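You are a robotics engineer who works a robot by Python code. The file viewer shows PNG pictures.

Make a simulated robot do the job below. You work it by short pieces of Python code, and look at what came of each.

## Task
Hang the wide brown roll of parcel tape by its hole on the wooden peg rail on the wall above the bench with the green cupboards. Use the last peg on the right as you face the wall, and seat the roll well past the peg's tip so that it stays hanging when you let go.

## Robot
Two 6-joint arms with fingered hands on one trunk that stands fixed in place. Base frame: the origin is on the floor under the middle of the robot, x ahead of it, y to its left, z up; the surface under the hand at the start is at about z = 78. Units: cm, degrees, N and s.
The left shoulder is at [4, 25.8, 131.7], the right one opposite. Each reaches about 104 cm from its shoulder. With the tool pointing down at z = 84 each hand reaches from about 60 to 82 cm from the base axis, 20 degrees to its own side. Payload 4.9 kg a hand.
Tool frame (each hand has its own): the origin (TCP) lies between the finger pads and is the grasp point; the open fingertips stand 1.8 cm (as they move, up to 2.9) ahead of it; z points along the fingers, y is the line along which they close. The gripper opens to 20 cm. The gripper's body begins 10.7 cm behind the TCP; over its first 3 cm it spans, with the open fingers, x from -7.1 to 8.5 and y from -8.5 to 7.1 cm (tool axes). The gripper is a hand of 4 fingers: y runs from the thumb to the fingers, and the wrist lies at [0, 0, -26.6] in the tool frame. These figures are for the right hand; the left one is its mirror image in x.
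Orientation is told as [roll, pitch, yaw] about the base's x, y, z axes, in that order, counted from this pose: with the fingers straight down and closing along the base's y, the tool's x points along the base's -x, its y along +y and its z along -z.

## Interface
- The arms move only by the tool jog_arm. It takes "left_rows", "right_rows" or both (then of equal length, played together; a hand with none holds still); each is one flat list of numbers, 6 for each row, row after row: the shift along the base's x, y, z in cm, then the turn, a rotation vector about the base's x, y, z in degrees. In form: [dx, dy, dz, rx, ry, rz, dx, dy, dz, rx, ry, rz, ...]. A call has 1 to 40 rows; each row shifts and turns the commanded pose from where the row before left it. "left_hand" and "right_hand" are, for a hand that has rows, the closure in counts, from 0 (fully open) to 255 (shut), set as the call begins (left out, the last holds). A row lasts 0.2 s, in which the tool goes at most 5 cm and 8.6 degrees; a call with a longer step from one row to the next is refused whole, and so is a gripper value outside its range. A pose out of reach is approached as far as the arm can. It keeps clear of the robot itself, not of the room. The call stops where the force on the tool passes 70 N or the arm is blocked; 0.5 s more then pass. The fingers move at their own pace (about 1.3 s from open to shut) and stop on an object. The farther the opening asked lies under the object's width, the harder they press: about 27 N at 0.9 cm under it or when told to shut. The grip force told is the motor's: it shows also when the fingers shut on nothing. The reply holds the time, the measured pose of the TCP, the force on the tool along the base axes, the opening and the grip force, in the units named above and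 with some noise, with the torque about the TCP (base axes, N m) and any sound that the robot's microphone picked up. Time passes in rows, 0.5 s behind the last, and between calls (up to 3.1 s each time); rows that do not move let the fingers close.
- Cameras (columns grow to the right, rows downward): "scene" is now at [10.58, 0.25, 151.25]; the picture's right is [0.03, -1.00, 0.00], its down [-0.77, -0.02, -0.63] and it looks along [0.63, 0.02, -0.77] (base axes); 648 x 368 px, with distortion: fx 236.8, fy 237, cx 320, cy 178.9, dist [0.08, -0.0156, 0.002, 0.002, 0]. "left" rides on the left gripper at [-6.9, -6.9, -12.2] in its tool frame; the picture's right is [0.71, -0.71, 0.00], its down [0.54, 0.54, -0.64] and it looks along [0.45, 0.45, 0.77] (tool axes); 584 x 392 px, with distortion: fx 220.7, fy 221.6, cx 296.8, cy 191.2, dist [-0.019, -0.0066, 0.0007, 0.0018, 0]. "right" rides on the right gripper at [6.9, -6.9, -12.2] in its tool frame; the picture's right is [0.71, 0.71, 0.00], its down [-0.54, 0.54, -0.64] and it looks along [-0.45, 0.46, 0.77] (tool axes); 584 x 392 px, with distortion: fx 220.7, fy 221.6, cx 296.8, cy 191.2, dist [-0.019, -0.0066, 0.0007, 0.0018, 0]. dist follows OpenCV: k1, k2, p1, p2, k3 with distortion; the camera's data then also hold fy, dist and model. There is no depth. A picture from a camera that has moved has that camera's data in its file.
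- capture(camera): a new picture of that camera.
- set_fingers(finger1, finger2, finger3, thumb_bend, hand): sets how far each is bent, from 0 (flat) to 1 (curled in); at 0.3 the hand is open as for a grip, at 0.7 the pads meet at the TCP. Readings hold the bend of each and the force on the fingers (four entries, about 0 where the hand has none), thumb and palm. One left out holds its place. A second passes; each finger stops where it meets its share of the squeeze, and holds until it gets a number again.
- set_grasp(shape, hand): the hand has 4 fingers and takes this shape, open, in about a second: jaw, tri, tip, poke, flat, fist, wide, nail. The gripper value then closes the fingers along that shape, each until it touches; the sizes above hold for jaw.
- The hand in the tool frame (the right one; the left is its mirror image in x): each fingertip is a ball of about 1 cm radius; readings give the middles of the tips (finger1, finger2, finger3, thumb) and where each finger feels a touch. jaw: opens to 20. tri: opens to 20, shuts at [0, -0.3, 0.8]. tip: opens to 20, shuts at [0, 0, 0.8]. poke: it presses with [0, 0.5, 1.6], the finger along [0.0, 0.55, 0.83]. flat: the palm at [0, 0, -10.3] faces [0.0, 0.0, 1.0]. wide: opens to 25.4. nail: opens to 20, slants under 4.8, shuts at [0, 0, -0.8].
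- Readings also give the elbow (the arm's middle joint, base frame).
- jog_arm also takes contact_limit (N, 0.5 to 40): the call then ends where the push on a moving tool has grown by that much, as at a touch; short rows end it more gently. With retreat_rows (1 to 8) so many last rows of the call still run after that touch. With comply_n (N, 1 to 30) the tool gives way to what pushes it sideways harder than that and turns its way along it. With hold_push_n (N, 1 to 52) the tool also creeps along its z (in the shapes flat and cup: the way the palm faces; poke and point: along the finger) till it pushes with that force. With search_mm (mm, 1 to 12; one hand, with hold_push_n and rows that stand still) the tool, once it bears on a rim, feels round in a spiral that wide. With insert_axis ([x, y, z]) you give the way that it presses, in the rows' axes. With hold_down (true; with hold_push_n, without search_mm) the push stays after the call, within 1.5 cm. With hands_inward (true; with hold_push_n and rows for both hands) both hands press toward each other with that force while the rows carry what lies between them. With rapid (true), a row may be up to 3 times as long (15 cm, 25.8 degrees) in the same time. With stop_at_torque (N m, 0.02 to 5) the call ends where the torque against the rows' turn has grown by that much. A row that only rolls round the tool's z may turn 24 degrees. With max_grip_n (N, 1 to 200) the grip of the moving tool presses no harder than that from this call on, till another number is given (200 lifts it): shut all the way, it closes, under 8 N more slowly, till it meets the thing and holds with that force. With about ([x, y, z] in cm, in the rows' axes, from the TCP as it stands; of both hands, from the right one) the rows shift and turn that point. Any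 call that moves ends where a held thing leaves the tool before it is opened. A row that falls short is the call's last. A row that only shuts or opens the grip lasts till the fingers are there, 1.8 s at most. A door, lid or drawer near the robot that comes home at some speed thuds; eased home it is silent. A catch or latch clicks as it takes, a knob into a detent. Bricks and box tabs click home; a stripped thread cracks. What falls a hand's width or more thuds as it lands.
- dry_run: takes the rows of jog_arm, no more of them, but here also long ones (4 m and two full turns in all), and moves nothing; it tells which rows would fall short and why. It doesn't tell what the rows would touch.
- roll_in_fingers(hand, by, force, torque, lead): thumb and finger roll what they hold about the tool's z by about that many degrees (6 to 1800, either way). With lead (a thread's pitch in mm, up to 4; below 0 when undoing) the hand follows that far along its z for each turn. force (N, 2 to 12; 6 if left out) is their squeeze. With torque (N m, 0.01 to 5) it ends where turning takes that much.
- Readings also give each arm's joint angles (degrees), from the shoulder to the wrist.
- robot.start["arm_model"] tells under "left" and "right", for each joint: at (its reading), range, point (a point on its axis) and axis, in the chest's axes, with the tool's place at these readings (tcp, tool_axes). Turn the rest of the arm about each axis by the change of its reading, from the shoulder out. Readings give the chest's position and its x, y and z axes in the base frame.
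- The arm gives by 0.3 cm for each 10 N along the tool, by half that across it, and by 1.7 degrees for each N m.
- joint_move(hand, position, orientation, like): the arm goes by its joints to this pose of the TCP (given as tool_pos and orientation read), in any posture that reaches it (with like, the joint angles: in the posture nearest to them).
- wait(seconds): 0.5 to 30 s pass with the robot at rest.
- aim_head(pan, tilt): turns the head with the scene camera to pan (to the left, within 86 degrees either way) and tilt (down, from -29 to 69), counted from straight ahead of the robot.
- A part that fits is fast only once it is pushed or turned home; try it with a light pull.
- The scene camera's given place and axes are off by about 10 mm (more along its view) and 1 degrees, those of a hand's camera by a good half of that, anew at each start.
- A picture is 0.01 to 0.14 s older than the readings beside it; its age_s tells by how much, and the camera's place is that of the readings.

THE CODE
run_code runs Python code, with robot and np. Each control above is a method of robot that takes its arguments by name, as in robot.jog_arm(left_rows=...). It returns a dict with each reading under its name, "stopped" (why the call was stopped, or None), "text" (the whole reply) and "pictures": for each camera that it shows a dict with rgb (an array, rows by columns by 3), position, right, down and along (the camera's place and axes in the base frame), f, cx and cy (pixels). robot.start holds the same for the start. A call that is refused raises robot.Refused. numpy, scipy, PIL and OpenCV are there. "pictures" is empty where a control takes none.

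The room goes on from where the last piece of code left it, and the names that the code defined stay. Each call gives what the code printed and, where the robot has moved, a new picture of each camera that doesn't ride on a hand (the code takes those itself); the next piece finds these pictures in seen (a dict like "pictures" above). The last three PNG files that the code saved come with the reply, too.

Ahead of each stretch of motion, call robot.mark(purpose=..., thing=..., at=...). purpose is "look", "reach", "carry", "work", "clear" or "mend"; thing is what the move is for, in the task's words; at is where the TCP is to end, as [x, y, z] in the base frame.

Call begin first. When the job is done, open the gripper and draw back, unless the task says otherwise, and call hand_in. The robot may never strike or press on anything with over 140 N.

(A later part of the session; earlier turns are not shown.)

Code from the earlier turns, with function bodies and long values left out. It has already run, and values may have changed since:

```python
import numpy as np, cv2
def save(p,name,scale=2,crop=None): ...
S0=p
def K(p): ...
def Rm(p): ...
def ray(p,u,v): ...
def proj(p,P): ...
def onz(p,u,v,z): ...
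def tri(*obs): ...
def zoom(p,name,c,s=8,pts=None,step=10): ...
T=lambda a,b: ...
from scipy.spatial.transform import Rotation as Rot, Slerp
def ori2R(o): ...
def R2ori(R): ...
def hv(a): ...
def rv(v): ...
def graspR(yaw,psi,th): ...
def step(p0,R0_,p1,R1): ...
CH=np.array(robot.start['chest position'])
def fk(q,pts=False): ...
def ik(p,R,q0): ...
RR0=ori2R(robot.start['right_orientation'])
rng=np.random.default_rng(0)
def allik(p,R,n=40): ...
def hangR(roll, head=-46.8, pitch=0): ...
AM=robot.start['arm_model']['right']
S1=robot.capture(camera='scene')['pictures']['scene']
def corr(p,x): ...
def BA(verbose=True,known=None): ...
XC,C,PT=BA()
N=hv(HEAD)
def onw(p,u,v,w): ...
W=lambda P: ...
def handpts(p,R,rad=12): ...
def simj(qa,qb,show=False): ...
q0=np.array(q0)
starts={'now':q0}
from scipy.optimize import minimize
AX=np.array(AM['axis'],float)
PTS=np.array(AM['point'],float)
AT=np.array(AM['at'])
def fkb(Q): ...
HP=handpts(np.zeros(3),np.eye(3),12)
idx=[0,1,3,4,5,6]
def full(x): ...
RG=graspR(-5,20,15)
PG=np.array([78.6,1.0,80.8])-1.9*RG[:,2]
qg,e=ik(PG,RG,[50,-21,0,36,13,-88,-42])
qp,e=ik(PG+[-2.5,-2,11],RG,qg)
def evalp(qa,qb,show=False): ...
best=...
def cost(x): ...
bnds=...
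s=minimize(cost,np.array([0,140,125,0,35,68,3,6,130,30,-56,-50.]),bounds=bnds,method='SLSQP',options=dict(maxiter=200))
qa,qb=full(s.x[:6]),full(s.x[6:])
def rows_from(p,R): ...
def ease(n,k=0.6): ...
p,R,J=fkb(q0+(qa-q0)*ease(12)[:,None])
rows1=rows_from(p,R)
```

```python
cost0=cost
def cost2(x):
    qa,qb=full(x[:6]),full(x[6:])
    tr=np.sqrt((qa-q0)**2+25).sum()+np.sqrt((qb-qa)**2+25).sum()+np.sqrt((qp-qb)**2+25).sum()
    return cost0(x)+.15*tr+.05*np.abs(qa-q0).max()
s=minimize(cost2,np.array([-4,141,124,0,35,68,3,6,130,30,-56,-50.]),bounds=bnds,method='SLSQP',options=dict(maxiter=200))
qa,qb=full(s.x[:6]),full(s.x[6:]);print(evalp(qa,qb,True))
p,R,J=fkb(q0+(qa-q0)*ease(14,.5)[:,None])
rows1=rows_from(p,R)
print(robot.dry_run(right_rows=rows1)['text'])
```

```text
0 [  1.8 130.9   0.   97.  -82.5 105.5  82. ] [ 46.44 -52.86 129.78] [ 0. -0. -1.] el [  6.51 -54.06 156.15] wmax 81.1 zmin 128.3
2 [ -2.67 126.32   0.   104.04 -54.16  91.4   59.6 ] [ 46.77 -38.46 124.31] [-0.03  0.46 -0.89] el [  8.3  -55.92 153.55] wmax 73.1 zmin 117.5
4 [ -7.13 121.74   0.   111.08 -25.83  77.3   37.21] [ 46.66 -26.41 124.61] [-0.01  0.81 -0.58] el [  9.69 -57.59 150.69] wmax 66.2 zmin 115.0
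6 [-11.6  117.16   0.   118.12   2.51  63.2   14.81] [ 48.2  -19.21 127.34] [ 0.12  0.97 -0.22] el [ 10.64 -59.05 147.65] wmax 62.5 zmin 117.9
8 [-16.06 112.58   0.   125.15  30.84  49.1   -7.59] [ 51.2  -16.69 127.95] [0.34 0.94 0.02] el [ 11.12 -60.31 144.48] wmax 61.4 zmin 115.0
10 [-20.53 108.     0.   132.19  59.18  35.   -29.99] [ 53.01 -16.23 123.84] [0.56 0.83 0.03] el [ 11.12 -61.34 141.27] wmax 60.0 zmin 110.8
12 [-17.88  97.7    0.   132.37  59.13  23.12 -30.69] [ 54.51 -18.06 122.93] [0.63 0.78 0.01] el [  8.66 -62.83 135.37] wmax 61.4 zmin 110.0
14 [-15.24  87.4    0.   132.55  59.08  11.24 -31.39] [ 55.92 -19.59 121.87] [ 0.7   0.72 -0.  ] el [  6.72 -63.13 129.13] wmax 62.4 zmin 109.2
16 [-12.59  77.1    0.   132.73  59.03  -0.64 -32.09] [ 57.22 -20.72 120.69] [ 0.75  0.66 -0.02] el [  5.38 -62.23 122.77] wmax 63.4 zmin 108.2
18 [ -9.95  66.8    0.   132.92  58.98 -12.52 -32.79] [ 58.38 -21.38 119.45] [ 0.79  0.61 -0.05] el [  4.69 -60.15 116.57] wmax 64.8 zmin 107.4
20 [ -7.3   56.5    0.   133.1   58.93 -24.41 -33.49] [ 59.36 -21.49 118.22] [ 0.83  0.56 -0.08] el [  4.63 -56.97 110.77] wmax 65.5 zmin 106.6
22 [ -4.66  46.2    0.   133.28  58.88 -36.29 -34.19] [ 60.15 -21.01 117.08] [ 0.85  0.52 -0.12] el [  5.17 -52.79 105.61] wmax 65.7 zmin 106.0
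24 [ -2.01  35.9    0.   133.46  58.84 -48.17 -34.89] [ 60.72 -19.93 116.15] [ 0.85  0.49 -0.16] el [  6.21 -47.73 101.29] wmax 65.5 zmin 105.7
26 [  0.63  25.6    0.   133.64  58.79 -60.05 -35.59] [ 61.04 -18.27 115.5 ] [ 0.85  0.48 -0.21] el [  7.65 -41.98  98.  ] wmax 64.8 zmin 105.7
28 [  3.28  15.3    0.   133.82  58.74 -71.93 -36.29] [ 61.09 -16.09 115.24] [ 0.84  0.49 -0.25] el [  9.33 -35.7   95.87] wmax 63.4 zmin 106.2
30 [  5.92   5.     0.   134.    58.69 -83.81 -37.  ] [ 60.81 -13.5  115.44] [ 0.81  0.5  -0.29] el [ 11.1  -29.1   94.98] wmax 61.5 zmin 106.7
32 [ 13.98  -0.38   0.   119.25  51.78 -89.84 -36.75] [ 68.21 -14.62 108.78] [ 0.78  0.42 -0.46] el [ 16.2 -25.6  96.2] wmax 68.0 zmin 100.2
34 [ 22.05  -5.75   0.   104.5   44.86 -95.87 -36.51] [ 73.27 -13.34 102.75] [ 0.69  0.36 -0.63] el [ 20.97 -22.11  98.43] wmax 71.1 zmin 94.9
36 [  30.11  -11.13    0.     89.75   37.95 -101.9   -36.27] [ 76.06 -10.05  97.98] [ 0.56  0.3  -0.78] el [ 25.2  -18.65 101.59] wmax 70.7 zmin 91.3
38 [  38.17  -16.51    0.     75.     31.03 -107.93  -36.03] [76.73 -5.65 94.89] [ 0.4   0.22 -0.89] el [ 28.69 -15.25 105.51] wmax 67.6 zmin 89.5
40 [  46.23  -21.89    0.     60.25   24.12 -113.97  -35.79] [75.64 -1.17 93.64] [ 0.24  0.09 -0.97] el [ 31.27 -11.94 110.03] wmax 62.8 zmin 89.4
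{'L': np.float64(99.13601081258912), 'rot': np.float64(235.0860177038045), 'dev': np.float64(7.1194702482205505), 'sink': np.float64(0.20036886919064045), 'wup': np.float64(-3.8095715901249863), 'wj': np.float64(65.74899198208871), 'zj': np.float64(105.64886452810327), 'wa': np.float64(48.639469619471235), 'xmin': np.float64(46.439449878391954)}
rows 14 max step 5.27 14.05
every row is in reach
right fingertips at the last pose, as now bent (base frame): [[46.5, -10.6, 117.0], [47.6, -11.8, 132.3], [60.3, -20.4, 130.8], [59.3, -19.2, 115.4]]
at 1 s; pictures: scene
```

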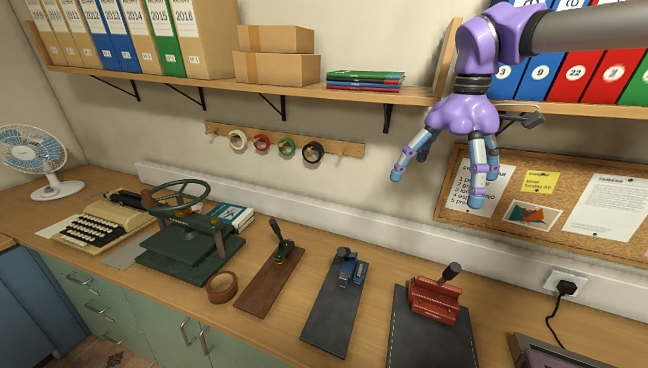

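```python
qa=np.array([-5,141,0,125,3,33,66.])
for qb in ([0,5,0,134,42,-50,-50],[2,5,0,134,45,-55,-48],[4,3,0,132,45,-60,-45],[0,5,0,134,50,-55,-45],[-3,5,0,134,42,-45,-50],[8,0,0,128,40,-65,-45]):
    qb=np.array(qb,float);d=evalp(qa,qb);print(qb,{k:round(float(v),1) for k,v in d.items()},fk(qb)[0])
qb=np.array([0,4,0,134,45,-52,-48.]);print(evalp(qa,qb,True))
```

```text
[  0.   5.   0. 134.  42. -50. -50.] {'L': 101.5, 'rot': 216.0, 'dev': 9.6, 'sink': 0.0, 'wup': -2.0, 'wj': 72.3, 'zj': 107.5, 'wa': 51.4, 'xmin': 46.4} [ 63.17 -18.   120.97]
[  2.   5.   0. 134.  45. -55. -48.] {'L': 103.5, 'rot': 213.7, 'dev': 10.8, 'sink': 0.1, 'wup': -2.0, 'wj': 72.7, 'zj': 108.2, 'wa': 51.4, 'xmin': 46.4} [ 63.23 -17.03 121.3 ]
[  4.   3.   0. 132.  45. -60. -45.] {'L': 105.8, 'rot': 214.1, 'dev': 12.9, 'sink': 0.1, 'wup': -2.0, 'wj': 74.5, 'zj': 107.5, 'wa': 51.4, 'xmin': 46.4} [ 64.5  -16.65 119.79]
[  0.   5.   0. 134.  50. -55. -45.] {'L': 102.9, 'rot': 211.1, 'dev': 11.2, 'sink': 0.2, 'wup': -2.0, 'wj': 72.1, 'zj': 106.8, 'wa': 51.4, 'xmin': 46.4} [ 62.19 -15.55 119.77]
[ -3.   5.   0. 134.  42. -45. -50.] {'L': 99.4, 'rot': 217.0, 'dev': 8.8, 'sink': 0.0, 'wup': -2.0, 'wj': 71.1, 'zj': 106.2, 'wa': 51.4, 'xmin': 46.4} [ 62.51 -18.18 119.88]
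[  8.   0.   0. 128.  40. -65. -45.] {'L': 110.3, 'rot': 218.7, 'dev': 15.7, 'sink': 0.0, 'wup': -2.0, 'wj': 78.2, 'zj': 107.0, 'wa': 51.4, 'xmin': 46.4} [ 67.46 -17.53 118.23]
0 [  1.8 130.9   0.   97.  -82.5 105.5  82. ] [ 46.44 -52.86 129.78] [ 0. -0. -1.] el [  6.51 -54.06 156.15] wmax 81.1 zmin 128.3
2 [  0.44 132.92   0.   102.6  -65.4   91.    78.8 ] [ 48.59 -44.63 127.51] [ 0.07  0.17 -0.98] el [  7.08 -53.18 157.06] wmax 75.7 zmin 123.9
4 [ -0.92 134.94   0.   108.2  -48.3   76.5   75.6 ] [ 50.04 -36.39 126.09] [ 0.14  0.35 -0.93] el [  7.7  -52.27 157.93] wmax 71.9 zmin 120.5
6 [ -2.28 136.96   0.   113.8  -31.2   62.    72.4 ] [ 51.14 -29.05 125.39] [ 0.21  0.5  -0.84] el [  8.36 -51.32 158.74] wmax 68.1 zmin 118.2
8 [ -3.64 138.98   0.   119.4  -14.1   47.5   69.2 ] [ 52.21 -23.38 124.92] [ 0.29  0.6  -0.74] el [  9.06 -50.34 159.51] wmax 64.9 zmin 116.6
10 [ -5. 141.   0. 125.   3.  33.  66.] [ 53.27 -19.89 123.9 ] [ 0.4   0.63 -0.67] el [  9.8  -49.34 160.23] wmax 62.5 zmin 114.9
12 [ -4.5 127.3   0.  125.9   7.2  24.5  54.6] [ 55.74 -20.17 126.  ] [ 0.51  0.71 -0.48] el [  9.04 -55.54 153.91] wmax 64.2 zmin 116.6
14 [ -4.  113.6   0.  126.8  11.4  16.   43.2] [ 57.94 -21.28 127.68] [ 0.62  0.73 -0.29] el [  8.31 -60.05 146.3 ] wmax 65.8 zmin 118.4
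16 [ -3.5  99.9   0.  127.7  15.6   7.5  31.8] [ 59.81 -22.91 128.6 ] [ 0.71  0.69 -0.13] el [  7.66 -62.61 137.82] wmax 67.1 zmin 117.7
18 [ -3.   86.2   0.  128.6  19.8  -1.   20.4] [ 61.33 -24.62 128.55] [ 0.79  0.61 -0.01] el [  7.14 -63.09 128.98] wmax 69.1 zmin 115.9
20 [ -2.5  72.5   0.  129.5  24.   -9.5   9. ] [ 62.48 -25.94 127.55] [0.85 0.52 0.07] el [  6.79 -61.44 120.27] wmax 71.0 zmin 113.9
22 [ -2.   58.8   0.  130.4  28.2 -18.   -2.4] [ 63.26 -26.43 125.84] [0.9  0.43 0.1 ] el [  6.6  -57.77 112.19] wmax 71.9 zmin 111.8
24 [ -1.5  45.1   0.  131.3  32.4 -26.5 -13.8] [ 63.68 -25.77 123.79] [0.93 0.36 0.1 ] el [  6.59 -52.29 105.2 ] wmax 71.5 zmin 109.8
26 [ -1.   31.4   0.  132.2  36.6 -35.  -25.2] [ 63.75 -23.87 121.91] [0.94 0.33 0.08] el [  6.72 -45.29  99.71] wmax 70.0 zmin 108.2
28 [ -0.5  17.7   0.  133.1  40.8 -43.5 -36.6] [ 63.48 -20.81 120.7 ] [0.94 0.33 0.05] el [  6.97 -37.2   96.04] wmax 67.6 zmin 107.3
30 [  0.   4.   0. 134.  45. -52. -48.] [ 62.85 -16.9  120.59] [0.93 0.37 0.04] el [  7.28 -28.45  94.39] wmax 64.5 zmin 107.4
32 [  9.25  -1.18   0.   119.25  40.82 -64.39 -45.56] [ 70.75 -16.59 111.56] [ 0.92  0.33 -0.22] el [ 13.23 -25.08  95.32] wmax 70.6 zmin 102.1
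34 [ 18.49  -6.35   0.   104.5   36.65 -76.79 -43.11] [ 75.84 -14.07 103.71] [ 0.82  0.32 -0.48] el [ 18.87 -21.72  97.48] wmax 73.1 zmin 95.3
36 [ 27.74 -11.53   0.    89.75  32.47 -89.18 -40.67] [78.11 -9.87 97.82] [ 0.66  0.29 -0.7 ] el [ 23.92 -18.39 100.78] wmax 72.0 zmin 90.7
38 [  36.98  -16.71    0.     75.     28.29 -101.57  -38.23] [77.82 -5.14 94.4 ] [ 0.45  0.23 -0.86] el [ 28.12 -15.12 105.04] wmax 68.1 zmin 88.5
40 [  46.23  -21.89    0.     60.25   24.12 -113.97  -35.79] [75.64 -1.17 93.64] [ 0.24  0.09 -0.97] el [ 31.27 -11.94 110.03] wmax 62.8 zmin 89.4
{'L': np.float64(101.68932615775128), 'rot': np.float64(214.030764850715), 'dev': np.float64(10.299717042593114), 'sink': np.float64(0.1064798492808876), 'wup': np.float64(-1.9736032684862124), 'wj': np.float64(71.90680187089144), 'zj': np.float64(107.24567706239513), 'wa': np.float64(51.43678698593604), 'xmin': np.float64(46.439449878391954)}
at 1 s; pictures: none, as the robot has not moved
```

```python
qb=np.array([-3,4,0,134,43,-45,-50.]);print(evalp(qa,qb))
p,R,J=fkb(q0+(qa-q0)*ease(12,.6)[:,None])
rows1=rows_from(p,R)
d=robot.dry_run(right_rows=rows1)['text'];print(d)
def brief(r):
    print('stopped',r['stopped'],'t',r['time_s'])
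    for k in ('tool_pos','orientation','force','torque','opening','grip_force','bend','finger forces','fingertips','joint angles','elbow'): print(k,r['right_'+k])
    ex=[l for l in r['text'].split('\n') if not l.startswith(('left_','right_','chest','head','time_s'))];print(ex)
def pose(r): return np.array(r['right_tool_pos']),ori2R(r['right_orientation'])
if d.startswith('every row'):
    robot.mark(purpose="reach",thing="wide brown roll of parcel tape",at=[round(float(v),1) for v in p[-1]])
    r=robot.jog_arm(right_rows=rows1,right_hand=76);brief(r)
    R1=robot.capture(camera='right')['pictures']['right'];save(R1,'r1.png',2)
```

```text
{'L': np.float64(99.06229641375305), 'rot': np.float64(217.16298543067114), 'dev': np.float64(8.840371305977948), 'sink': np.float64(0.00738189859126237), 'wup': np.float64(-1.9736032684862124), 'wj': np.float64(70.84891068447072), 'zj': np.float64(106.27288049511931), 'wa': np.float64(51.43678698593604), 'xmin': np.float64(46.439449878391954)}
rows 12 max step 4.43 6.98
every row is in reach
right fingertips at the last pose, as now bent (base frame): [[43.6, -17.0, 119.7], [52.8, -11.2, 130.6], [63.5, -21.7, 127.1], [54.3, -27.5, 116.1]]
stopped None t 4.1
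tool_pos [53.18, -19.63, 123.81]
orientation [44.6, -19.4, -13.1]
force [-0.1, 0.4, -0.6]
torque [-0.02, -0.01, 0.0]
opening 13.89
grip_force 0.1
bend [0.42, 0.42, 0.42, 0.43]
finger forces [0.0, 0.0, 0.0, 0.0, 0.0, 0.0]
fingertips [[8.04, -0.04, 0.83], [-0.01, 7.98, 0.74], [-8.02, -0.01, 0.74], [0.04, -8.06, 0.82]]
joint angles [-5.3, 141.9, 0.0, 125.0, 4.1, 33.2, 65.3]
elbow [9.88, -48.94, 160.62]
["right joints allow a turn about the tool's z of: [100.0, -230.0]"]
at 4 s; pictures: scene, r1.png
```

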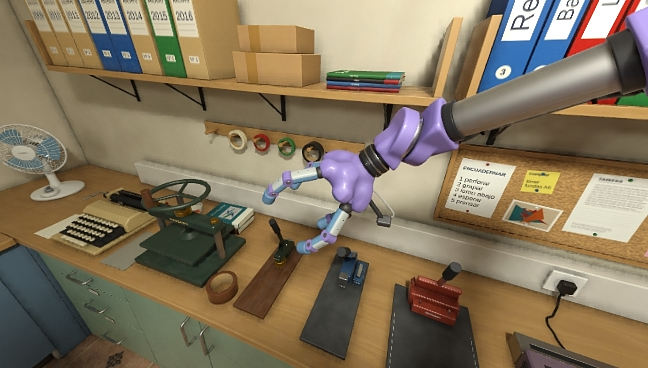

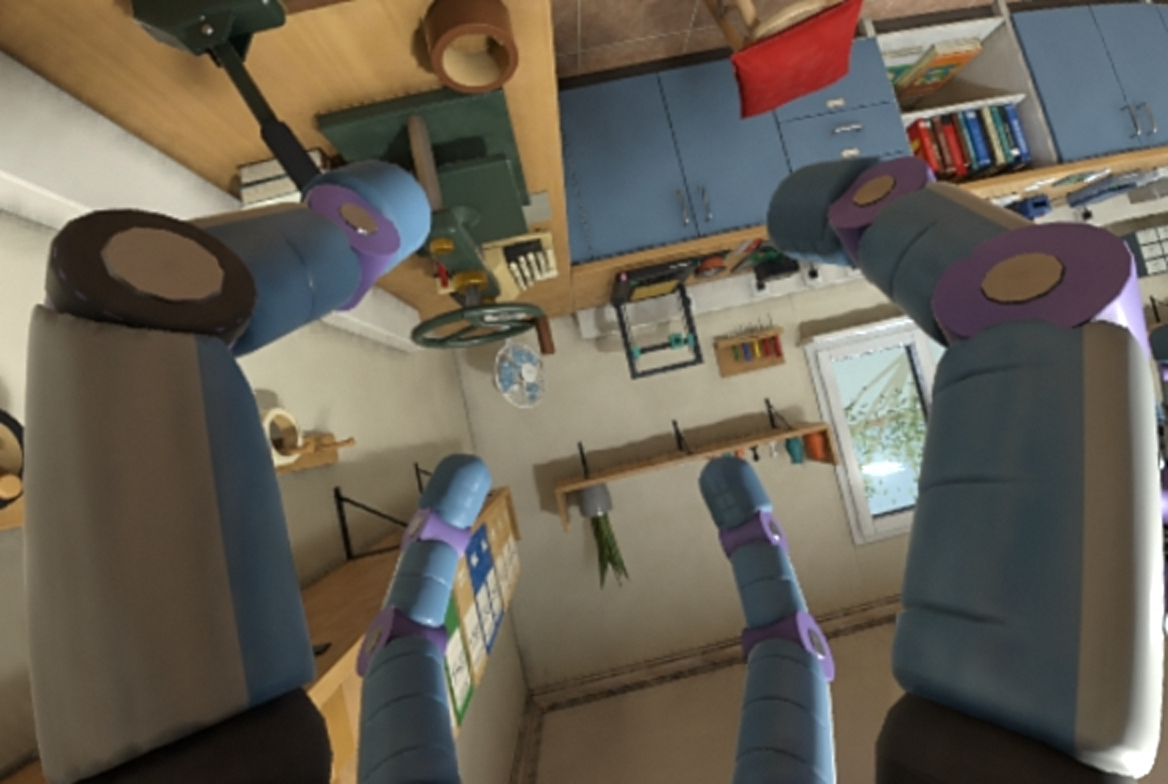

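```python
S2=seen['scene'];rA=r
pb,Rb=fk(qb);print(pb,R2ori(Rb))
robot.mark(purpose="reach",thing="wide brown roll of parcel tape",at=[round(float(v),1) for v in pb])
try:
    r=robot.joint_move(hand='right',position=[float(v) for v in pb],orientation=[float(v) for v in R2ori(Rb)],like=[float(v) for v in qb]);brief(r)
    R2=robot.capture(camera='right')['pictures']['right'];save(R2,'r2.png',2)
except robot.Refused as e: print('refused',e)
```

```text
[ 62.42 -17.78 120.11] [ 96.62 -42.06 -74.78]
refused it found no way there; nothing moved
at 4 s; pictures: scene
```

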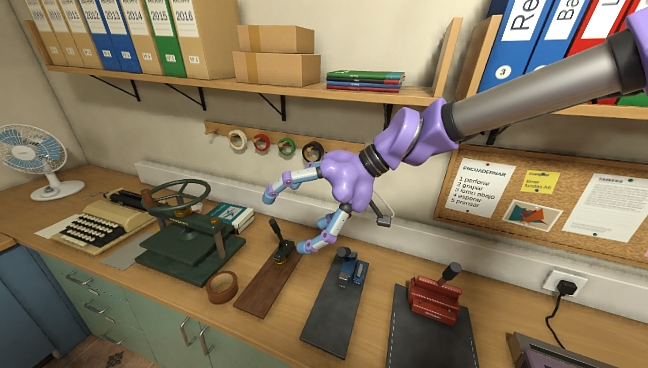

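```python
qn=np.array(rA['right_joint angles']);pn,Rn=pose(rA)
print(fk(qn)[0],R2ori(fk(qn)[1]),rA['right_orientation'])
for q in ([-3,4,0,134,43,-45,-50],[0,12,0,134,43,-45,-45],[0,20,0,132,43,-45,-40],[0,30,0,132,43,-45,-35],[5,8,0,128,43,-55,-45],[10,5,0,120,43,-65,-45],[0,45,0,130,43,-40,-25]):
    q=np.array(q,float);p_,R_=fk(q)
    print(q,p_,simj(qn,q));print('   ',robot.dry_run(right_rows=step(pn,Rn,p_,R_))['text'].split('\n')[0])
```

```text
[ 53.2  -19.74 123.73] [ 44.52 -19.45 -13.1 ] [44.6, -19.4, -13.1]
[ -3.   4.   0. 134.  43. -45. -50.] [ 62.42 -17.78 120.11] {'dev': np.float64(8.8), 'wmax': np.float64(70.8), 'wshelf': np.float64(69.4), 'zmin': np.float64(94.3)}
    right hand would fall short: row 1 (row 1: the arm can't take that pose from this posture; short by 7.0 cm and 41.0 degrees; another posture of the arm reaches the last pose)
[  0.  12.   0. 134.  43. -45. -45.] [ 62.95 -19.03 122.14] {'dev': np.float64(8.3), 'wmax': np.float64(71.5), 'wshelf': np.float64(70.3), 'zmin': np.float64(95.1)}
    right hand would fall short: row 1 (row 1: the arm can't take that pose from this posture; short by 6.8 cm and 40.0 degrees; another posture of the arm reaches the last pose)
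[  0.  20.   0. 132.  43. -45. -40.] [ 63.94 -21.09 119.45] {'dev': np.float64(9.2), 'wmax': np.float64(73.1), 'wshelf': np.float64(71.6), 'zmin': np.float64(96.6)}
    right hand would fall short: row 1 (row 1: the arm can't take that pose from this posture; short by 8.0 cm and 37.0 degrees; another posture of the arm reaches the last pose)
[  0.  30.   0. 132.  43. -45. -35.] [ 63.94 -23.27 118.8 ] {'dev': np.float64(8.8), 'wmax': np.float64(73.9), 'wshelf': np.float64(71.9), 'zmin': np.float64(99.3)}
    right hand would fall short: row 1 (row 1: the arm can't take that pose from this posture; short by 7.9 cm and 33.0 degrees; another posture of the arm reaches the last pose)
[  5.   8.   0. 128.  43. -55. -45.] [ 66.84 -19.14 118.15] {'dev': np.float64(13.6), 'wmax': np.float64(76.9), 'wshelf': np.float64(75.3), 'zmin': np.float64(95.1)}
    right hand would fall short: row 1 (row 1: the arm can't take that pose from this posture; short by 10.1 cm and 36.0 degrees; another posture of the arm reaches the last pose)
[ 10.   5.   0. 120.  43. -65. -45.] [ 70.66 -19.12 112.34] {'dev': np.float64(20.0), 'wmax': np.float64(82.9), 'wshelf': np.float64(81.4), 'zmin': np.float64(95.6)}
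    right hand would fall short: row 1 (row 1: joint 2 at its end (1 is at the shoulder); short by 12.8 cm and 27.0 degrees; another posture of the arm reaches the last pose)
[  0.  45.   0. 130.  43. -40. -25.] [ 64.77 -27.08 118.89] {'dev': np.float64(8.3), 'wmax': np.float64(75.4), 'wshelf': np.float64(73.3), 'zmin': np.float64(105.2)}
    right hand would fall short: row 1 (row 1: the arm can't take that pose from this posture; short by 8.6 cm and 30.0 degrees; another posture of the arm reaches the last pose)
at 4 s; pictures: scene
```

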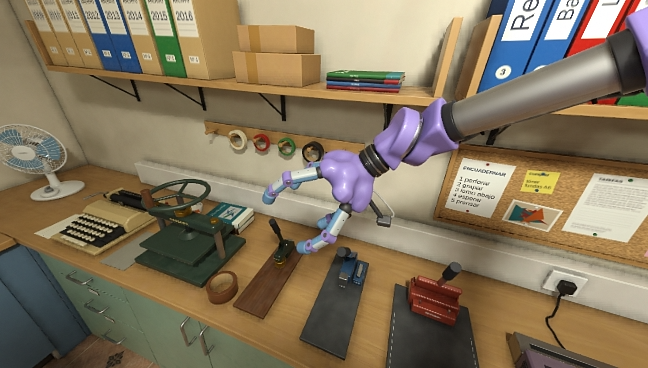

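```python
for q in ([0,14,0,134,43,-48,-43],[0,24,0,133,43,-47,-37],[-2,35,0,133,43,-42,-30],[-4,48,0,132,43,-40,-20],[-5,62,0,130,43,-36,-10]):
    q=np.array(q,float);p_,R_=fk(q);print(q,p_,simj(qn,q))
    robot.mark(purpose="reach",thing="wide brown roll of parcel tape",at=[round(float(v),1) for v in p_])
    try:
        r=robot.joint_move(hand='right',position=[float(v) for v in p_],orientation=[float(v) for v in R2ori(R_)],like=[float(v) for v in q]);brief(r)
        R2=robot.capture(camera='right')['pictures']['right'];save(R2,'r2.png',2);break
    except robot.Refused as e: print('refused',e)
```

```text
[  0.  14.   0. 134.  43. -48. -43.] [ 63.03 -19.41 120.71] {'dev': np.float64(8.9), 'wmax': np.float64(72.0), 'wshelf': np.float64(70.7), 'zmin': np.float64(95.4)}
refused it found no way there; nothing moved
[  0.  24.   0. 133.  43. -47. -37.] [ 63.5  -21.71 119.26] {'dev': np.float64(8.9), 'wmax': np.float64(73.1), 'wshelf': np.float64(71.3), 'zmin': np.float64(97.5)}
refused it found no way there; nothing moved
[ -2.  35.   0. 133.  43. -42. -30.] [ 62.92 -23.4  118.49] {'dev': np.float64(7.9), 'wmax': np.float64(72.4), 'wshelf': np.float64(70.7), 'zmin': np.float64(101.0)}
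stopped None t 8.9
tool_pos [62.87, -23.38, 118.52]
orientation [84.7, -49.4, -64.3]
force [0.6, -0.8, 0.4]
torque [-0.04, 0.01, -0.02]
opening 13.89
grip_force 0.0
bend [0.42, 0.42, 0.42, 0.43]
finger forces [0.0, 0.0, 0.1, 0.1, 0.0, 0.0]
fingertips [[8.04, -0.04, 0.83], [-0.01, 7.98, 0.74], [-8.02, -0.01, 0.74], [0.04, -8.06, 0.82]]
joint angles [-35.3, 144.5, 0.0, 132.9, 118.6, 74.0, -87.5]
elbow [24.2, -47.56, 154.36]
[]
at 9 s; pictures: scene, r2.png
```

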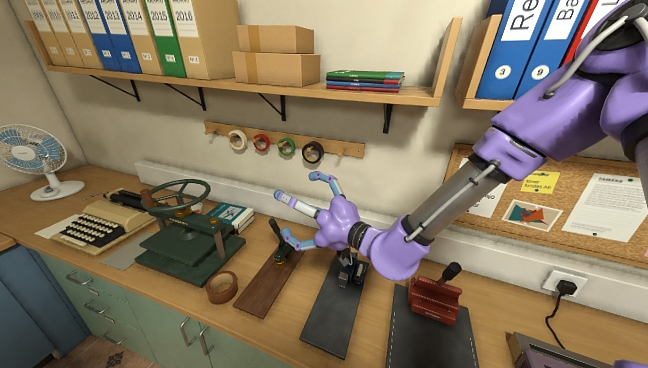

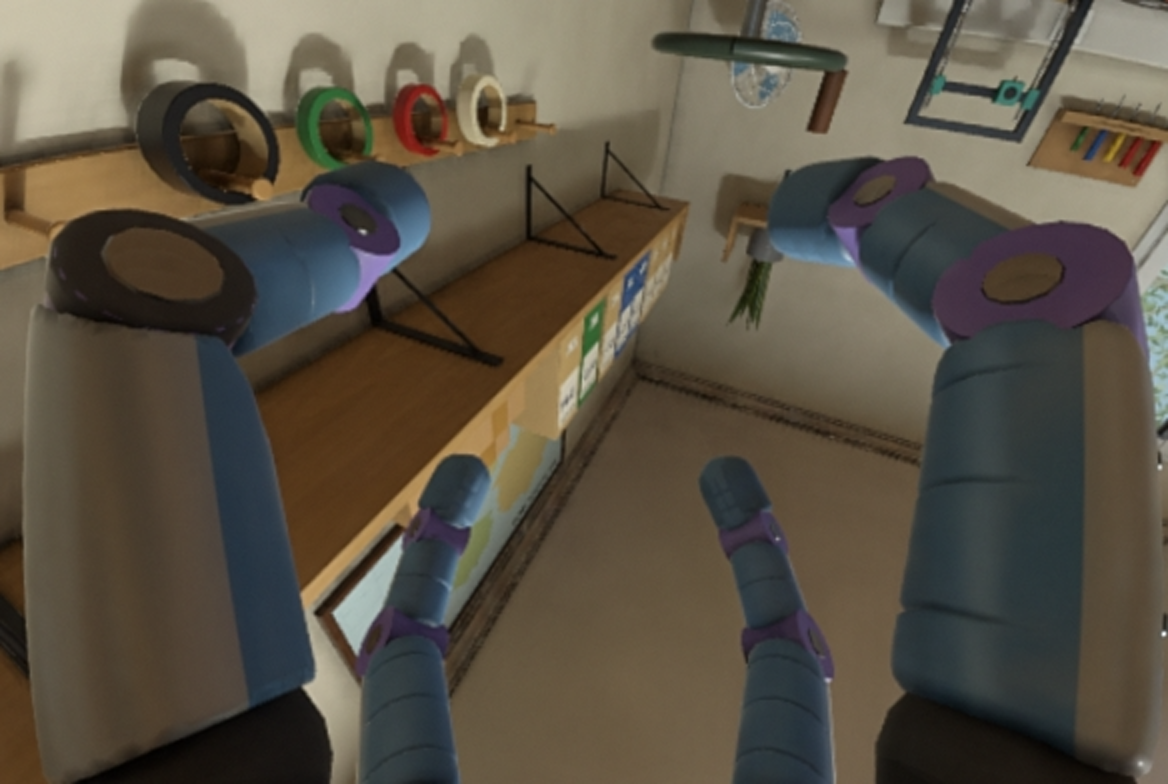

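```python
rB=r;S3=seen['scene']
zoom(S0,'a.png',(570,290,648,368),10)
zoom(S1,'b.png',(490,310,600,368),10)
```

```text
at 9 s; pictures: a.png, b.png
```

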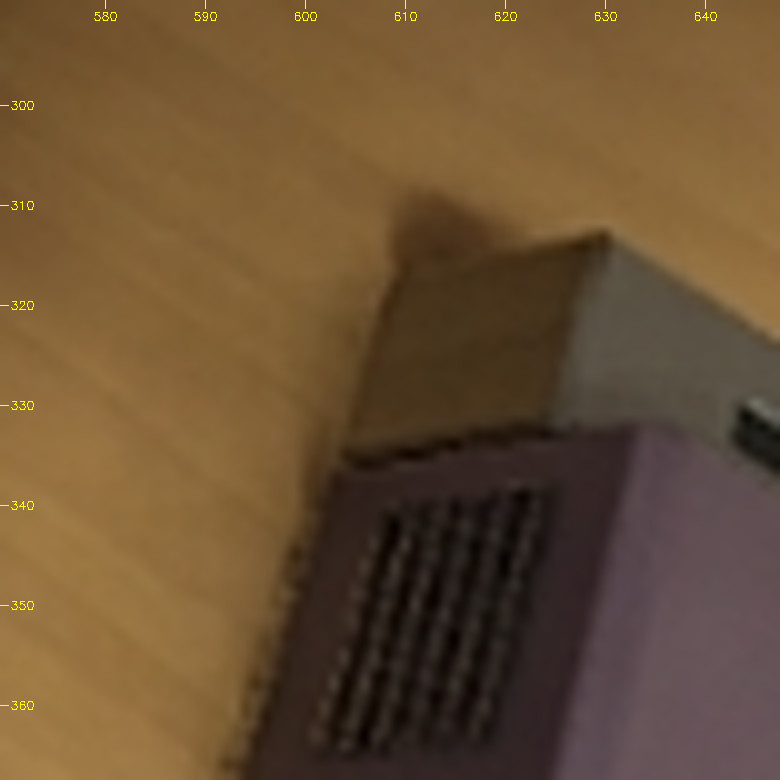

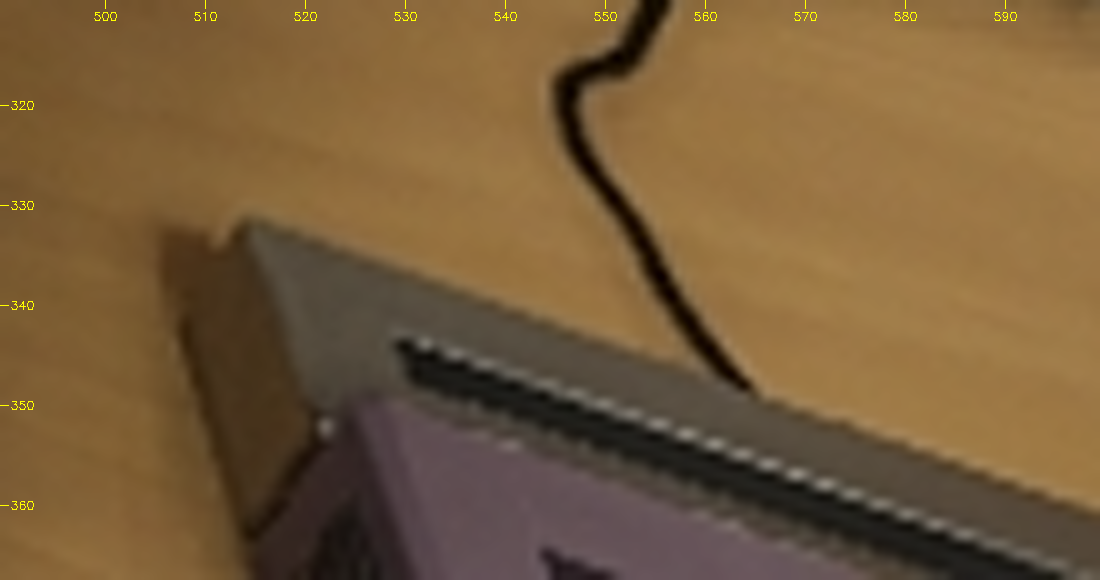

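```python
for a,b in (((630,313),(514,331.5)),((633,332.5),(525,349.5))): 
    X,e=tri((C['S0'],*a),(C['S1'],*b));print(X,W(X),e)
robot.mark(purpose="look",thing="bench beside the right elbow",at=rB['right_tool_pos'])
r=robot.aim_head(pan=-62,tilt=48)
S4=robot.capture(camera='scene')['pictures']['scene'];save(S4,'s4.png',3)
```

```text
[ 28.34 -73.12  85.28] [ 72.12 -30.78  85.28] [0.04, 0.04]
[ 24.66 -71.93  84.19] [ 68.71 -32.59  84.19] [0.02, 0.02]
at 10 s; pictures: scene, s4.png
```

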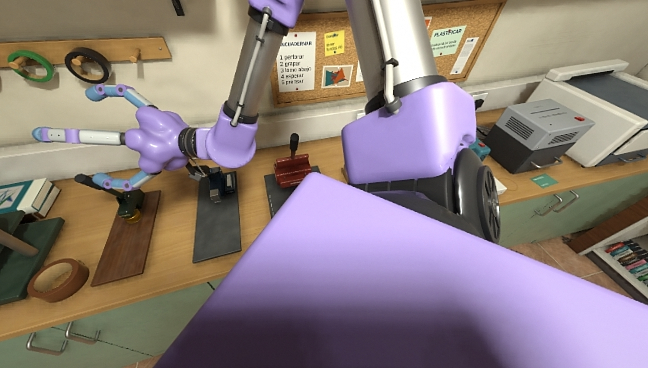

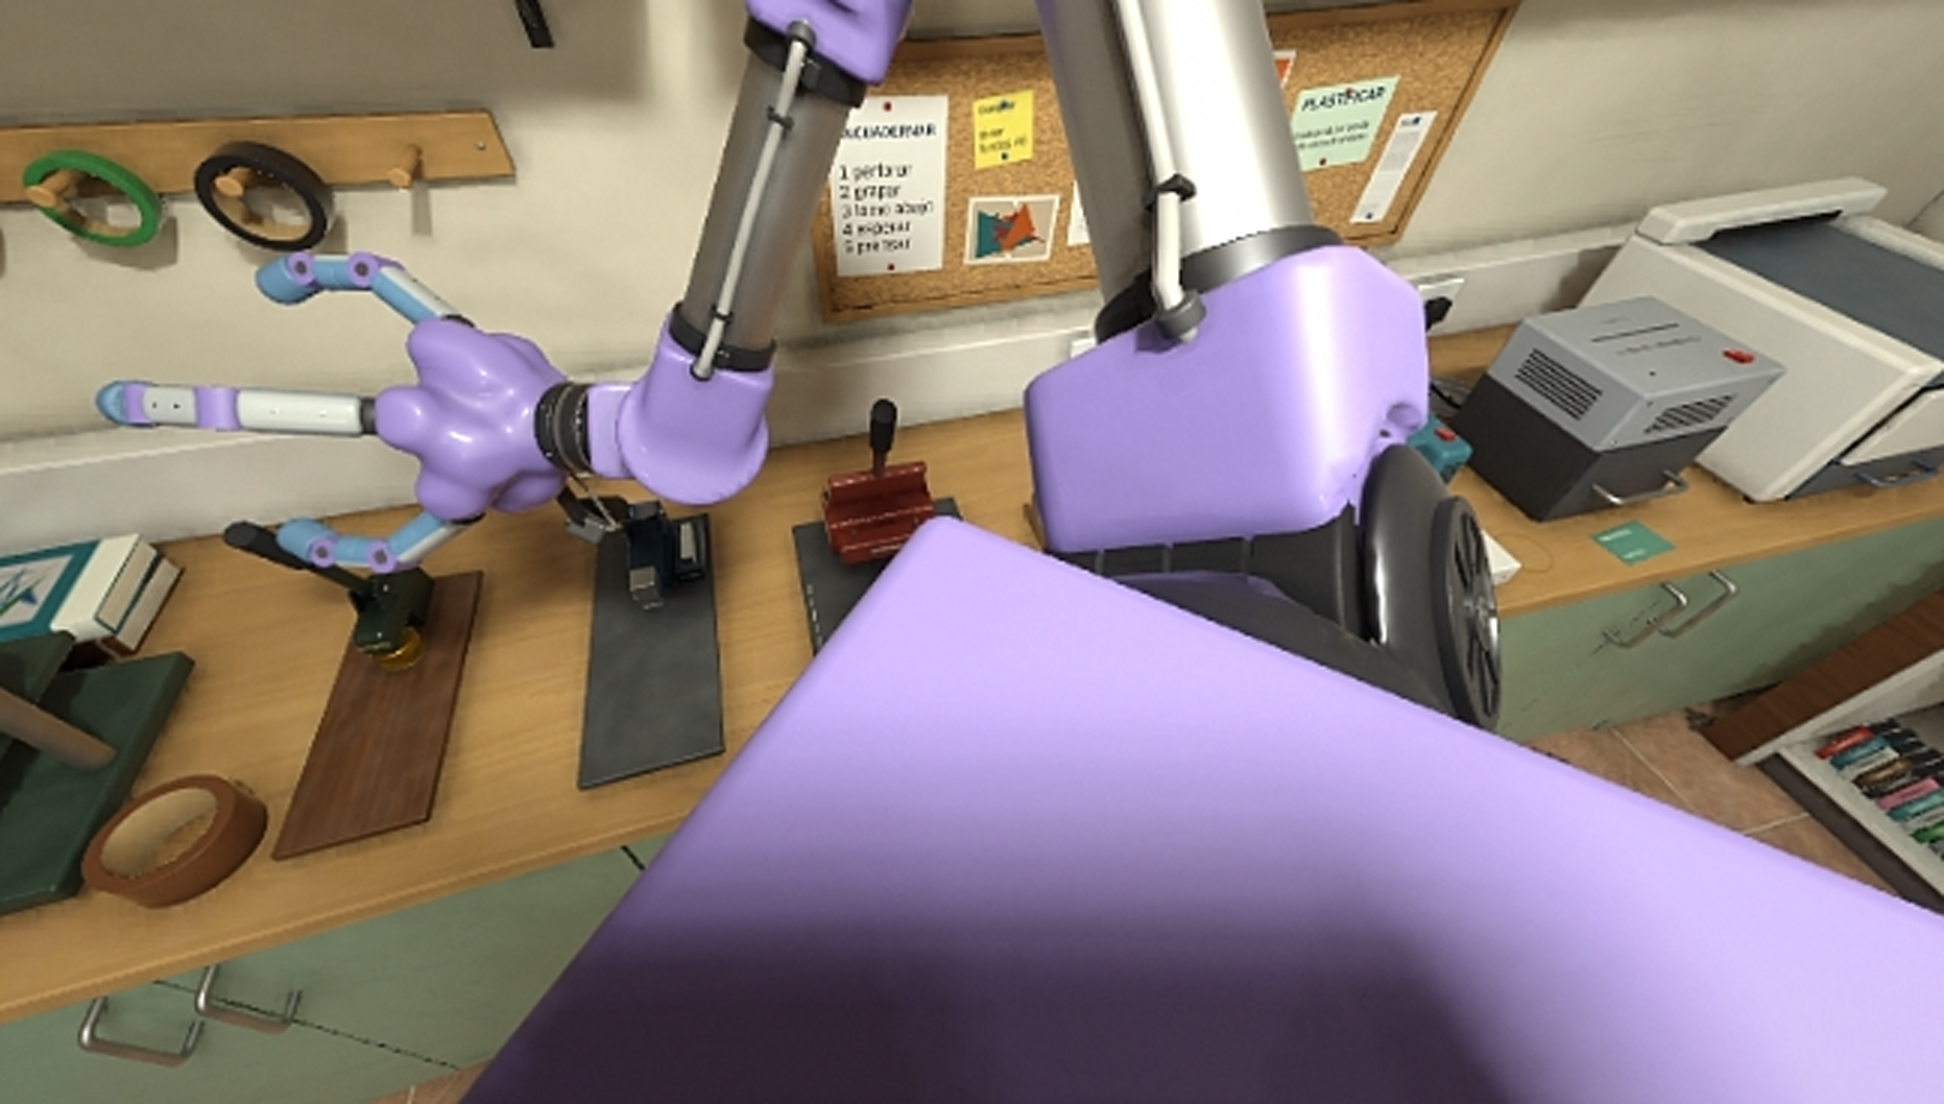

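```python
qn=np.array(rB['right_joint angles']);pn,Rn=pose(rB)
HP=handpts(np.zeros(3),np.eye(3),9.5)
def evalj(qa,qb,qe,show=False):
    t=np.linspace(0,1,11)[:,None]
    Q=np.vstack([qa+(qb-qa)*np.linspace(0,1,21)[:,None],(qb+(qe-qb)*t)[1:]])
    p,R,J=fkb(Q);H=np.einsum('nij,kj->nki',R,HP)+p[:,None]
    Ln=np.linalg.norm(np.diff(p,axis=0),axis=1).sum()
    rot=np.degrees(Rot.from_matrix(R[1:]@R[:-1].transpose(0,2,1)).magnitude()).sum()
    pa,pb=p[0],p[20];s=np.clip((p[:21]-pa)@(pb-pa)/((pb-pa)@(pb-pa)),0,1)
    dev=np.linalg.norm(p[:21]-pa-s[:,None]*(pb-pa),axis=1).max()
    w=(H@N).max(1)
    d=dict(L=Ln,rot=rot,dev=dev,sink=min(pa[2],pb[2])-p[:21,2].min(),wj=w[:21].max(),zj=H[:21,:,2].min(),wb=pb@N)
    if show:
        for i in range(0,len(Q),2): print(i,Q[i],p[i],R[i][:,2],'el',J[i,3],'wmax',round(w[i],1),'zmin',round(H[i,:,2].min(),1))
    return {k:round(float(v),4) for k,v in d.items()}
PP=PG+[-2.5,-2,11]
cands=[]
for name,yaw,seed,b6 in (('neg',-5,qp,(-140,-35)),('pos175',175,[46,-21,0,60,140,114,-100],(35,140)),('pos85',85,[46,-21,0,60,140,114,-10],(35,140)),('pos-95',-95,[46,-21,0,60,140,114,-10],(35,140))):
    qe,e=ik(PP,graspR(yaw,20,15),seed)
    def c(x):
        d=evalj(qn,full(x),qe);h=lambda v:max(v,0)**2
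        return d['L']+.2*d['rot']+h(d['dev']-10)+2*h(d['sink']-1)+h(d['wj']-74)+h(105-d['zj'])+h(d['wb']-56)
    s=minimize(c,np.array([0,20,130,60 if name=='neg' else 140,np.mean(b6)*.6,-60.]),bounds=[(-20,100),(0,28),(20,136),(-158,158),b6,(-160,160)],method='SLSQP',options=dict(eps=.05))
    print(name,qe,round(e,2),'qb',full(s.x),fk(full(s.x))[0],evalj(qn,full(s.x),qe));cands.append((full(s.x),qe))
evalj(qn,*cands[0],True);evalj(qn,*cands[1],True)
```

```text
neg [  46.23  -21.89    0.     60.25   24.12 -113.97  -35.79] 0.0 qb [  20.68    0.      0.    123.66   67.07 -117.99  -24.57] [ 63.6  -13.72 112.39] {'L': 48.4624, 'rot': 91.9502, 'dev': 4.4224, 'sink': 0.9904, 'wj': 67.7905, 'zj': 104.7521, 'wb': 54.238}
pos175 [  46.23  -21.89    0.     60.25  128.95  113.98 -110.97] 0.0 qb [-19.35  19.92   0.   136.   150.98  35.   -80.2 ] [ 58.49 -31.23 110.98] {'L': 87.7861, 'rot': 217.7746, 'dev': 7.0841, 'sink': 1.7832, 'wj': 77.0896, 'zj': 101.2745, 'wb': 63.2013}
pos85 [ 46.22 -21.89   0.    60.25 128.95 113.98 -20.97] 0.0 qb [-18.17  12.99   0.   136.   143.51  35.   -64.51] [ 58.48 -32.46 112.45] {'L': 84.5676, 'rot': 262.8918, 'dev': 5.9469, 'sink': 1.7211, 'wj': 77.0797, 'zj': 102.1527, 'wb': 64.0795}
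pos-95 [ 46.23 -21.89   0.    60.24 128.95 113.97 159.04] 0.0 qb [-19.37  21.52   0.   136.   151.84  35.   -77.7 ] [ 58.54 -31.11 110.98] {'L': 88.4731, 'rot': 420.7788, 'dev': 7.1177, 'sink': 1.7831, 'wj': 77.0874, 'zj': 101.3545, 'wb': 63.1504}
0 [-35.3 144.5   0.  132.9 118.6  74.  -87.5] [ 62.88 -23.45 118.34] [ 0.93  0.37 -0.06] el [ 24.23 -47.52 154.52] wmax 67.8 zmin 106.5
2 [-29.7  130.05   0.   131.98 113.45  54.8  -81.21] [ 62.05 -23.58 119.32] [ 0.88  0.46 -0.09] el [ 18.75 -54.42 150.85] wmax 67.1 zmin 107.8
4 [-24.1  115.6    0.   131.05 108.29  35.6  -74.91] [ 60.84 -23.68 119.67] [ 0.83  0.55 -0.11] el [ 13.58 -59.51 145.  ] wmax 66.5 zmin 108.4
6 [-18.5  101.15   0.   130.13 103.14  16.4  -68.62] [ 59.69 -23.72 119.21] [ 0.79  0.6  -0.14] el [  9.4  -62.46 137.42] wmax 66.1 zmin 108.4
8 [-12.91  86.7    0.   129.21  97.99  -2.8  -62.33] [ 59.   -23.6  117.99] [ 0.75  0.64 -0.18] el [  6.72 -63.11 128.79] wmax 66.2 zmin 107.8
10 [ -7.31  72.25   0.   128.28  92.84 -22.   -56.03] [ 59.   -23.21 116.25] [ 0.73  0.65 -0.23] el [  5.8  -61.39 119.92] wmax 66.2 zmin 106.9
12 [ -1.71  57.8    0.   127.36  87.68 -41.19 -49.74] [ 59.69 -22.4  114.35] [ 0.72  0.63 -0.29] el [  6.68 -57.43 111.65] wmax 66.1 zmin 106.0
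14 [  3.89  43.35   0.   126.44  82.53 -60.39 -43.45] [ 60.88 -21.08 112.68] [ 0.71  0.6  -0.36] el [  9.11 -51.47 104.77] wmax 65.7 zmin 105.5
16 [  9.49  28.9    0.   125.51  77.38 -79.59 -37.16] [ 62.21 -19.16 111.62] [ 0.7   0.56 -0.44] el [ 12.62 -43.89  99.94] wmax 64.9 zmin 104.9
18 [ 15.09  14.45   0.   124.59  72.23 -98.79 -30.86] [ 63.25 -16.66 111.45] [ 0.69  0.51 -0.52] el [ 16.57 -35.16  97.58] wmax 63.5 zmin 104.9
20 [  20.68    0.      0.    123.66   67.07 -117.99  -24.57] [ 63.6  -13.72 112.39] [ 0.66  0.46 -0.6 ] el [ 20.25 -25.85  97.86] wmax 61.7 zmin 106.1
22 [  25.79   -4.38    0.    110.98   58.48 -117.19  -26.81] [ 68.99 -13.35 108.01] [ 0.61  0.4  -0.69] el [ 23.14 -23.    99.54] wmax 65.7 zmin 101.9
24 [  30.9    -8.75    0.     98.3    49.89 -116.38  -29.06] [ 72.83 -11.59 103.62] [ 0.53  0.34 -0.78] el [ 25.75 -20.17 101.65] wmax 67.3 zmin 98.0
26 [  36.01  -13.13    0.     85.61   41.3  -115.58  -31.3 ] [75.14 -8.69 99.59] [ 0.44  0.27 -0.86] el [ 28.02 -17.37 104.15] wmax 66.8 zmin 94.8
28 [  41.12  -17.51    0.     72.93   32.71 -114.77  -33.54] [76.02 -5.06 96.21] [ 0.34  0.19 -0.92] el [ 29.87 -14.62 106.96] wmax 64.5 zmin 92.0
30 [  46.23  -21.89    0.     60.25   24.12 -113.97  -35.79] [75.64 -1.17 93.64] [ 0.24  0.09 -0.97] el [ 31.27 -11.94 110.03] wmax 61.2 zmin 90.0
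0 [-35.3 144.5   0.  132.9 118.6  74.  -87.5] [ 62.88 -23.45 118.34] [ 0.93  0.37 -0.06] el [ 24.23 -47.52 154.52] wmax 67.8 zmin 106.5
2 [-33.7  132.04   0.   133.21 121.84  70.1  -86.77] [ 63.   -28.32 118.19] [ 0.97  0.26 -0.05] el [ 20.6  -53.56 150.59] wmax 71.5 zmin 106.1
4 [-32.11 119.58   0.   133.52 125.08  66.2  -86.04] [ 62.56 -32.36 117.26] [ 0.99  0.16 -0.05] el [ 16.57 -58.3  145.48] wmax 74.6 zmin 105.6
6 [-30.51 107.12   0.   133.83 128.31  62.3  -85.31] [ 61.76 -35.37 115.75] [ 1.    0.08 -0.06] el [ 12.4  -61.51 139.42] wmax 76.5 zmin 105.2
8 [-28.92  94.67   0.   134.14 131.55  58.4  -84.58] [ 60.81 -37.24 113.93] [ 1.    0.02 -0.08] el [  8.34 -63.05 132.69] wmax 77.1 zmin 104.4
10 [-27.32  82.21   0.   134.45 134.79  54.5  -83.85] [ 59.89 -37.99 112.1 ] [ 1.   -0.02 -0.09] el [  4.59 -62.82 125.62] wmax 76.7 zmin 102.6
12 [-25.73  69.75   0.   134.76 138.03  50.6  -83.12] [ 59.14 -37.72 110.55] [ 0.99 -0.04 -0.1 ] el [  1.35 -60.86 118.56] wmax 75.3 zmin 101.5
14 [-24.13  57.29   0.   135.07 141.26  46.7  -82.39] [ 58.62 -36.63 109.52] [ 0.99 -0.04 -0.1 ] el [ -1.25 -57.25 111.88] wmax 73.4 zmin 101.4
16 [-22.54  44.83   0.   135.38 144.5   42.8  -81.66] [ 58.37 -34.99 109.2 ] [ 1.   -0.04 -0.08] el [ -3.12 -52.16 105.92] wmax 71.9 zmin 101.3
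18 [-20.94  32.37   0.   135.69 147.74  38.9  -80.93] [ 58.35 -33.09 109.68] [ 1.   -0.05 -0.05] el [ -4.21 -45.83 101.01] wmax 71.2 zmin 101.5
20 [-19.35  19.92   0.   136.   150.98  35.   -80.2 ] [ 58.49 -31.23 110.98] [ 1.   -0.06  0.  ] el [ -4.53 -38.56  97.43] wmax 70.4 zmin 101.9
22 [ -6.23  11.55   0.   120.85 146.57  50.8  -86.35] [ 65.59 -36.94 101.88] [ 0.93 -0.27 -0.24] el [  3.29 -33.33  94.92] wmax 78.5 zmin 92.5
24 [  6.88   3.19   0.   105.7  142.16  66.59 -92.51] [ 71.14 -35.87  93.97] [ 0.81 -0.31 -0.5 ] el [ 11.72 -27.93  95.02] wmax 81.1 zmin 85.1
26 [ 20.    -5.17   0.    90.55 137.76  82.39 -98.66] [ 75.38 -28.02  89.31] [ 0.65 -0.22 -0.73] el [ 19.79 -22.49  97.81] wmax 79.5 zmin 81.7
28 [  33.11  -13.53    0.     75.4   133.35   98.18 -104.81] [ 77.32 -15.43  89.29] [ 0.46 -0.05 -0.89] el [ 26.56 -17.12 103.02] wmax 72.7 zmin 83.6
30 [  46.23  -21.89    0.     60.25  128.95  113.98 -110.97] [75.64 -1.17 93.64] [ 0.24  0.09 -0.97] el [ 31.27 -11.94 110.03] wmax 61.2 zmin 90.0
at 10 s; pictures: none, as the robot has not moved
```

```python
for q in (cands[0][0],[19,0,0,126,68,-112,-26],[20,10,0,125,70,-112,-25],[16,22,0,127,74,-98,-30]):
    q=np.array(q,float);p_,R_=fk(q);print(q,p_,evalj(qn,q,qp))
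    print('   ',robot.dry_run(right_rows=step(pn,Rn,p_,R_))['text'].split('\n')[0])
    sols,_=allik(p_,R_,14);print(sols)
    if any(s[1]>90 or s[5]>0 for s in sols): print('skip');continue
    robot.mark(purpose="reach",thing="wide brown roll of parcel tape",at=[round(float(v),1) for v in p_])
    try:
        r=robot.joint_move(hand='right',position=[float(v) for v in p_],orientation=[float(v) for v in R2ori(R_)],like=[float(v) for v in q]);brief(r)
        R3=robot.capture(camera='right')['pictures']['right'];save(R3,'r3.png',2);break
    except robot.Refused as e: print('refused',e)
```

```text
[  20.68    0.      0.    123.66   67.07 -117.99  -24.57] [ 63.6  -13.72 112.39] {'L': 48.4624, 'rot': 91.9502, 'dev': 4.4224, 'sink': 0.9904, 'wj': 67.7905, 'zj': 104.7521, 'wb': 54.238}
    right hand would fall short: row 1 (row 1: joint 2 at its end (1 is at the shoulder); short by 10.4 cm and 31.0 degrees; another posture of the arm reaches the last pose)
[array([  20.68,   -0.  ,    0.  ,  123.66,   67.07, -117.99,  -24.57])]
refused it found no way there; nothing moved
[  19.    0.    0.  126.   68. -112.  -26.] [ 62.84 -11.99 114.44] {'L': 49.506, 'rot': 93.899, 'dev': 4.5881, 'sink': 1.1119, 'wj': 67.7905, 'zj': 105.9691, 'wb': 52.4674}
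    right hand would fall short: row 1 (row 1: joint 2 at its end (1 is at the shoulder); short by 11.2 cm and 29.0 degrees; another posture of the arm reaches the last pose)
[array([  19.,    0.,    0.,  126.,   68., -112.,  -26.])]
refused it found no way there; nothing moved
[  20.   10.    0.  125.   70. -112.  -25.] [ 63.71 -17.65 113.12] {'L': 49.8818, 'rot': 95.0352, 'dev': 4.3402, 'sink': 0.5635, 'wj': 67.7905, 'zj': 105.6456, 'wb': 57.1244}
    right hand would fall short: row 1 (row 1: joint 2 at its end (1 is at the shoulder); short by 6.6 cm and 27.0 degrees; another posture of the arm reaches the last pose)
[]
refused it found no way there; nothing moved
[ 16.  22.   0. 127.  74. -98. -30.] [ 62.71 -19.65 113.6 ] {'L': 53.7633, 'rot': 99.0629, 'dev': 4.6738, 'sink': 0.1109, 'wj': 67.7905, 'zj': 106.3031, 'wb': 57.8639}
    right hand would fall short: row 1 (row 1: joint 2 at its end (1 is at the shoulder); short by 3.2 cm and 16.0 degrees; another posture of the arm reaches the last pose)
[]
refused it found no way there; nothing moved
at 10 s; pictures: scene
```

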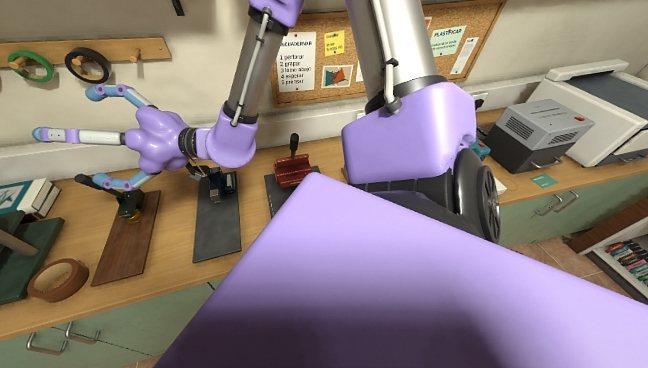

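```python
qb=cands[0][0]
def jrows(Q,p0=None,R0_=None):
    p,R,J=fkb(np.array(Q))
    if p0 is not None:
        p=p+(p0-p[0]);R=np.einsum('ij,njk->nik',R0_@R[0].T,R)
    return rows_from(p,R)
for n in (20,30,40):
    Q=qn+(qb-qn)*np.linspace(0,1,n+1)[:,None]
    print(robot.dry_run(right_rows=jrows(Q))['text'])
r=robot.dry_run(right_rows=jrows(Q));print({k:v for k,v in r.items() if k not in('pictures','text')})
```

```text
rows 20 max step 1.63 3.53
every row is in reach
right fingertips at the last pose, as now bent (base frame): [[58.2, -10.6, 107.5], [63.7, -6.7, 116.5], [70.2, -16.1, 116.6], [64.6, -19.9, 107.5]]
rows 30 max step 1.11 2.38
every row is in reach
right fingertips at the last pose, as now bent (base frame): [[58.2, -10.6, 107.5], [63.7, -6.7, 116.6], [70.1, -16.0, 116.6], [64.6, -19.9, 107.5]]
rows 40 max step 0.84 1.8
every row is in reach
right fingertips at the last pose, as now bent (base frame): [[58.2, -10.6, 107.5], [63.7, -6.7, 116.6], [70.1, -16.0, 116.6], [64.6, -19.9, 107.5]]
rows 40 max step 0.84 1.8
{'stopped': None, 'every row is in reach': '', 'right fingertips at the last pose, as now bent (base frame)': [[58.2, -10.6, 107.5], [63.7, -6.7, 116.6], [70.1, -16.0, 116.6], [64.6, -19.9, 107.5]]}
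at 10 s; pictures: scene
```

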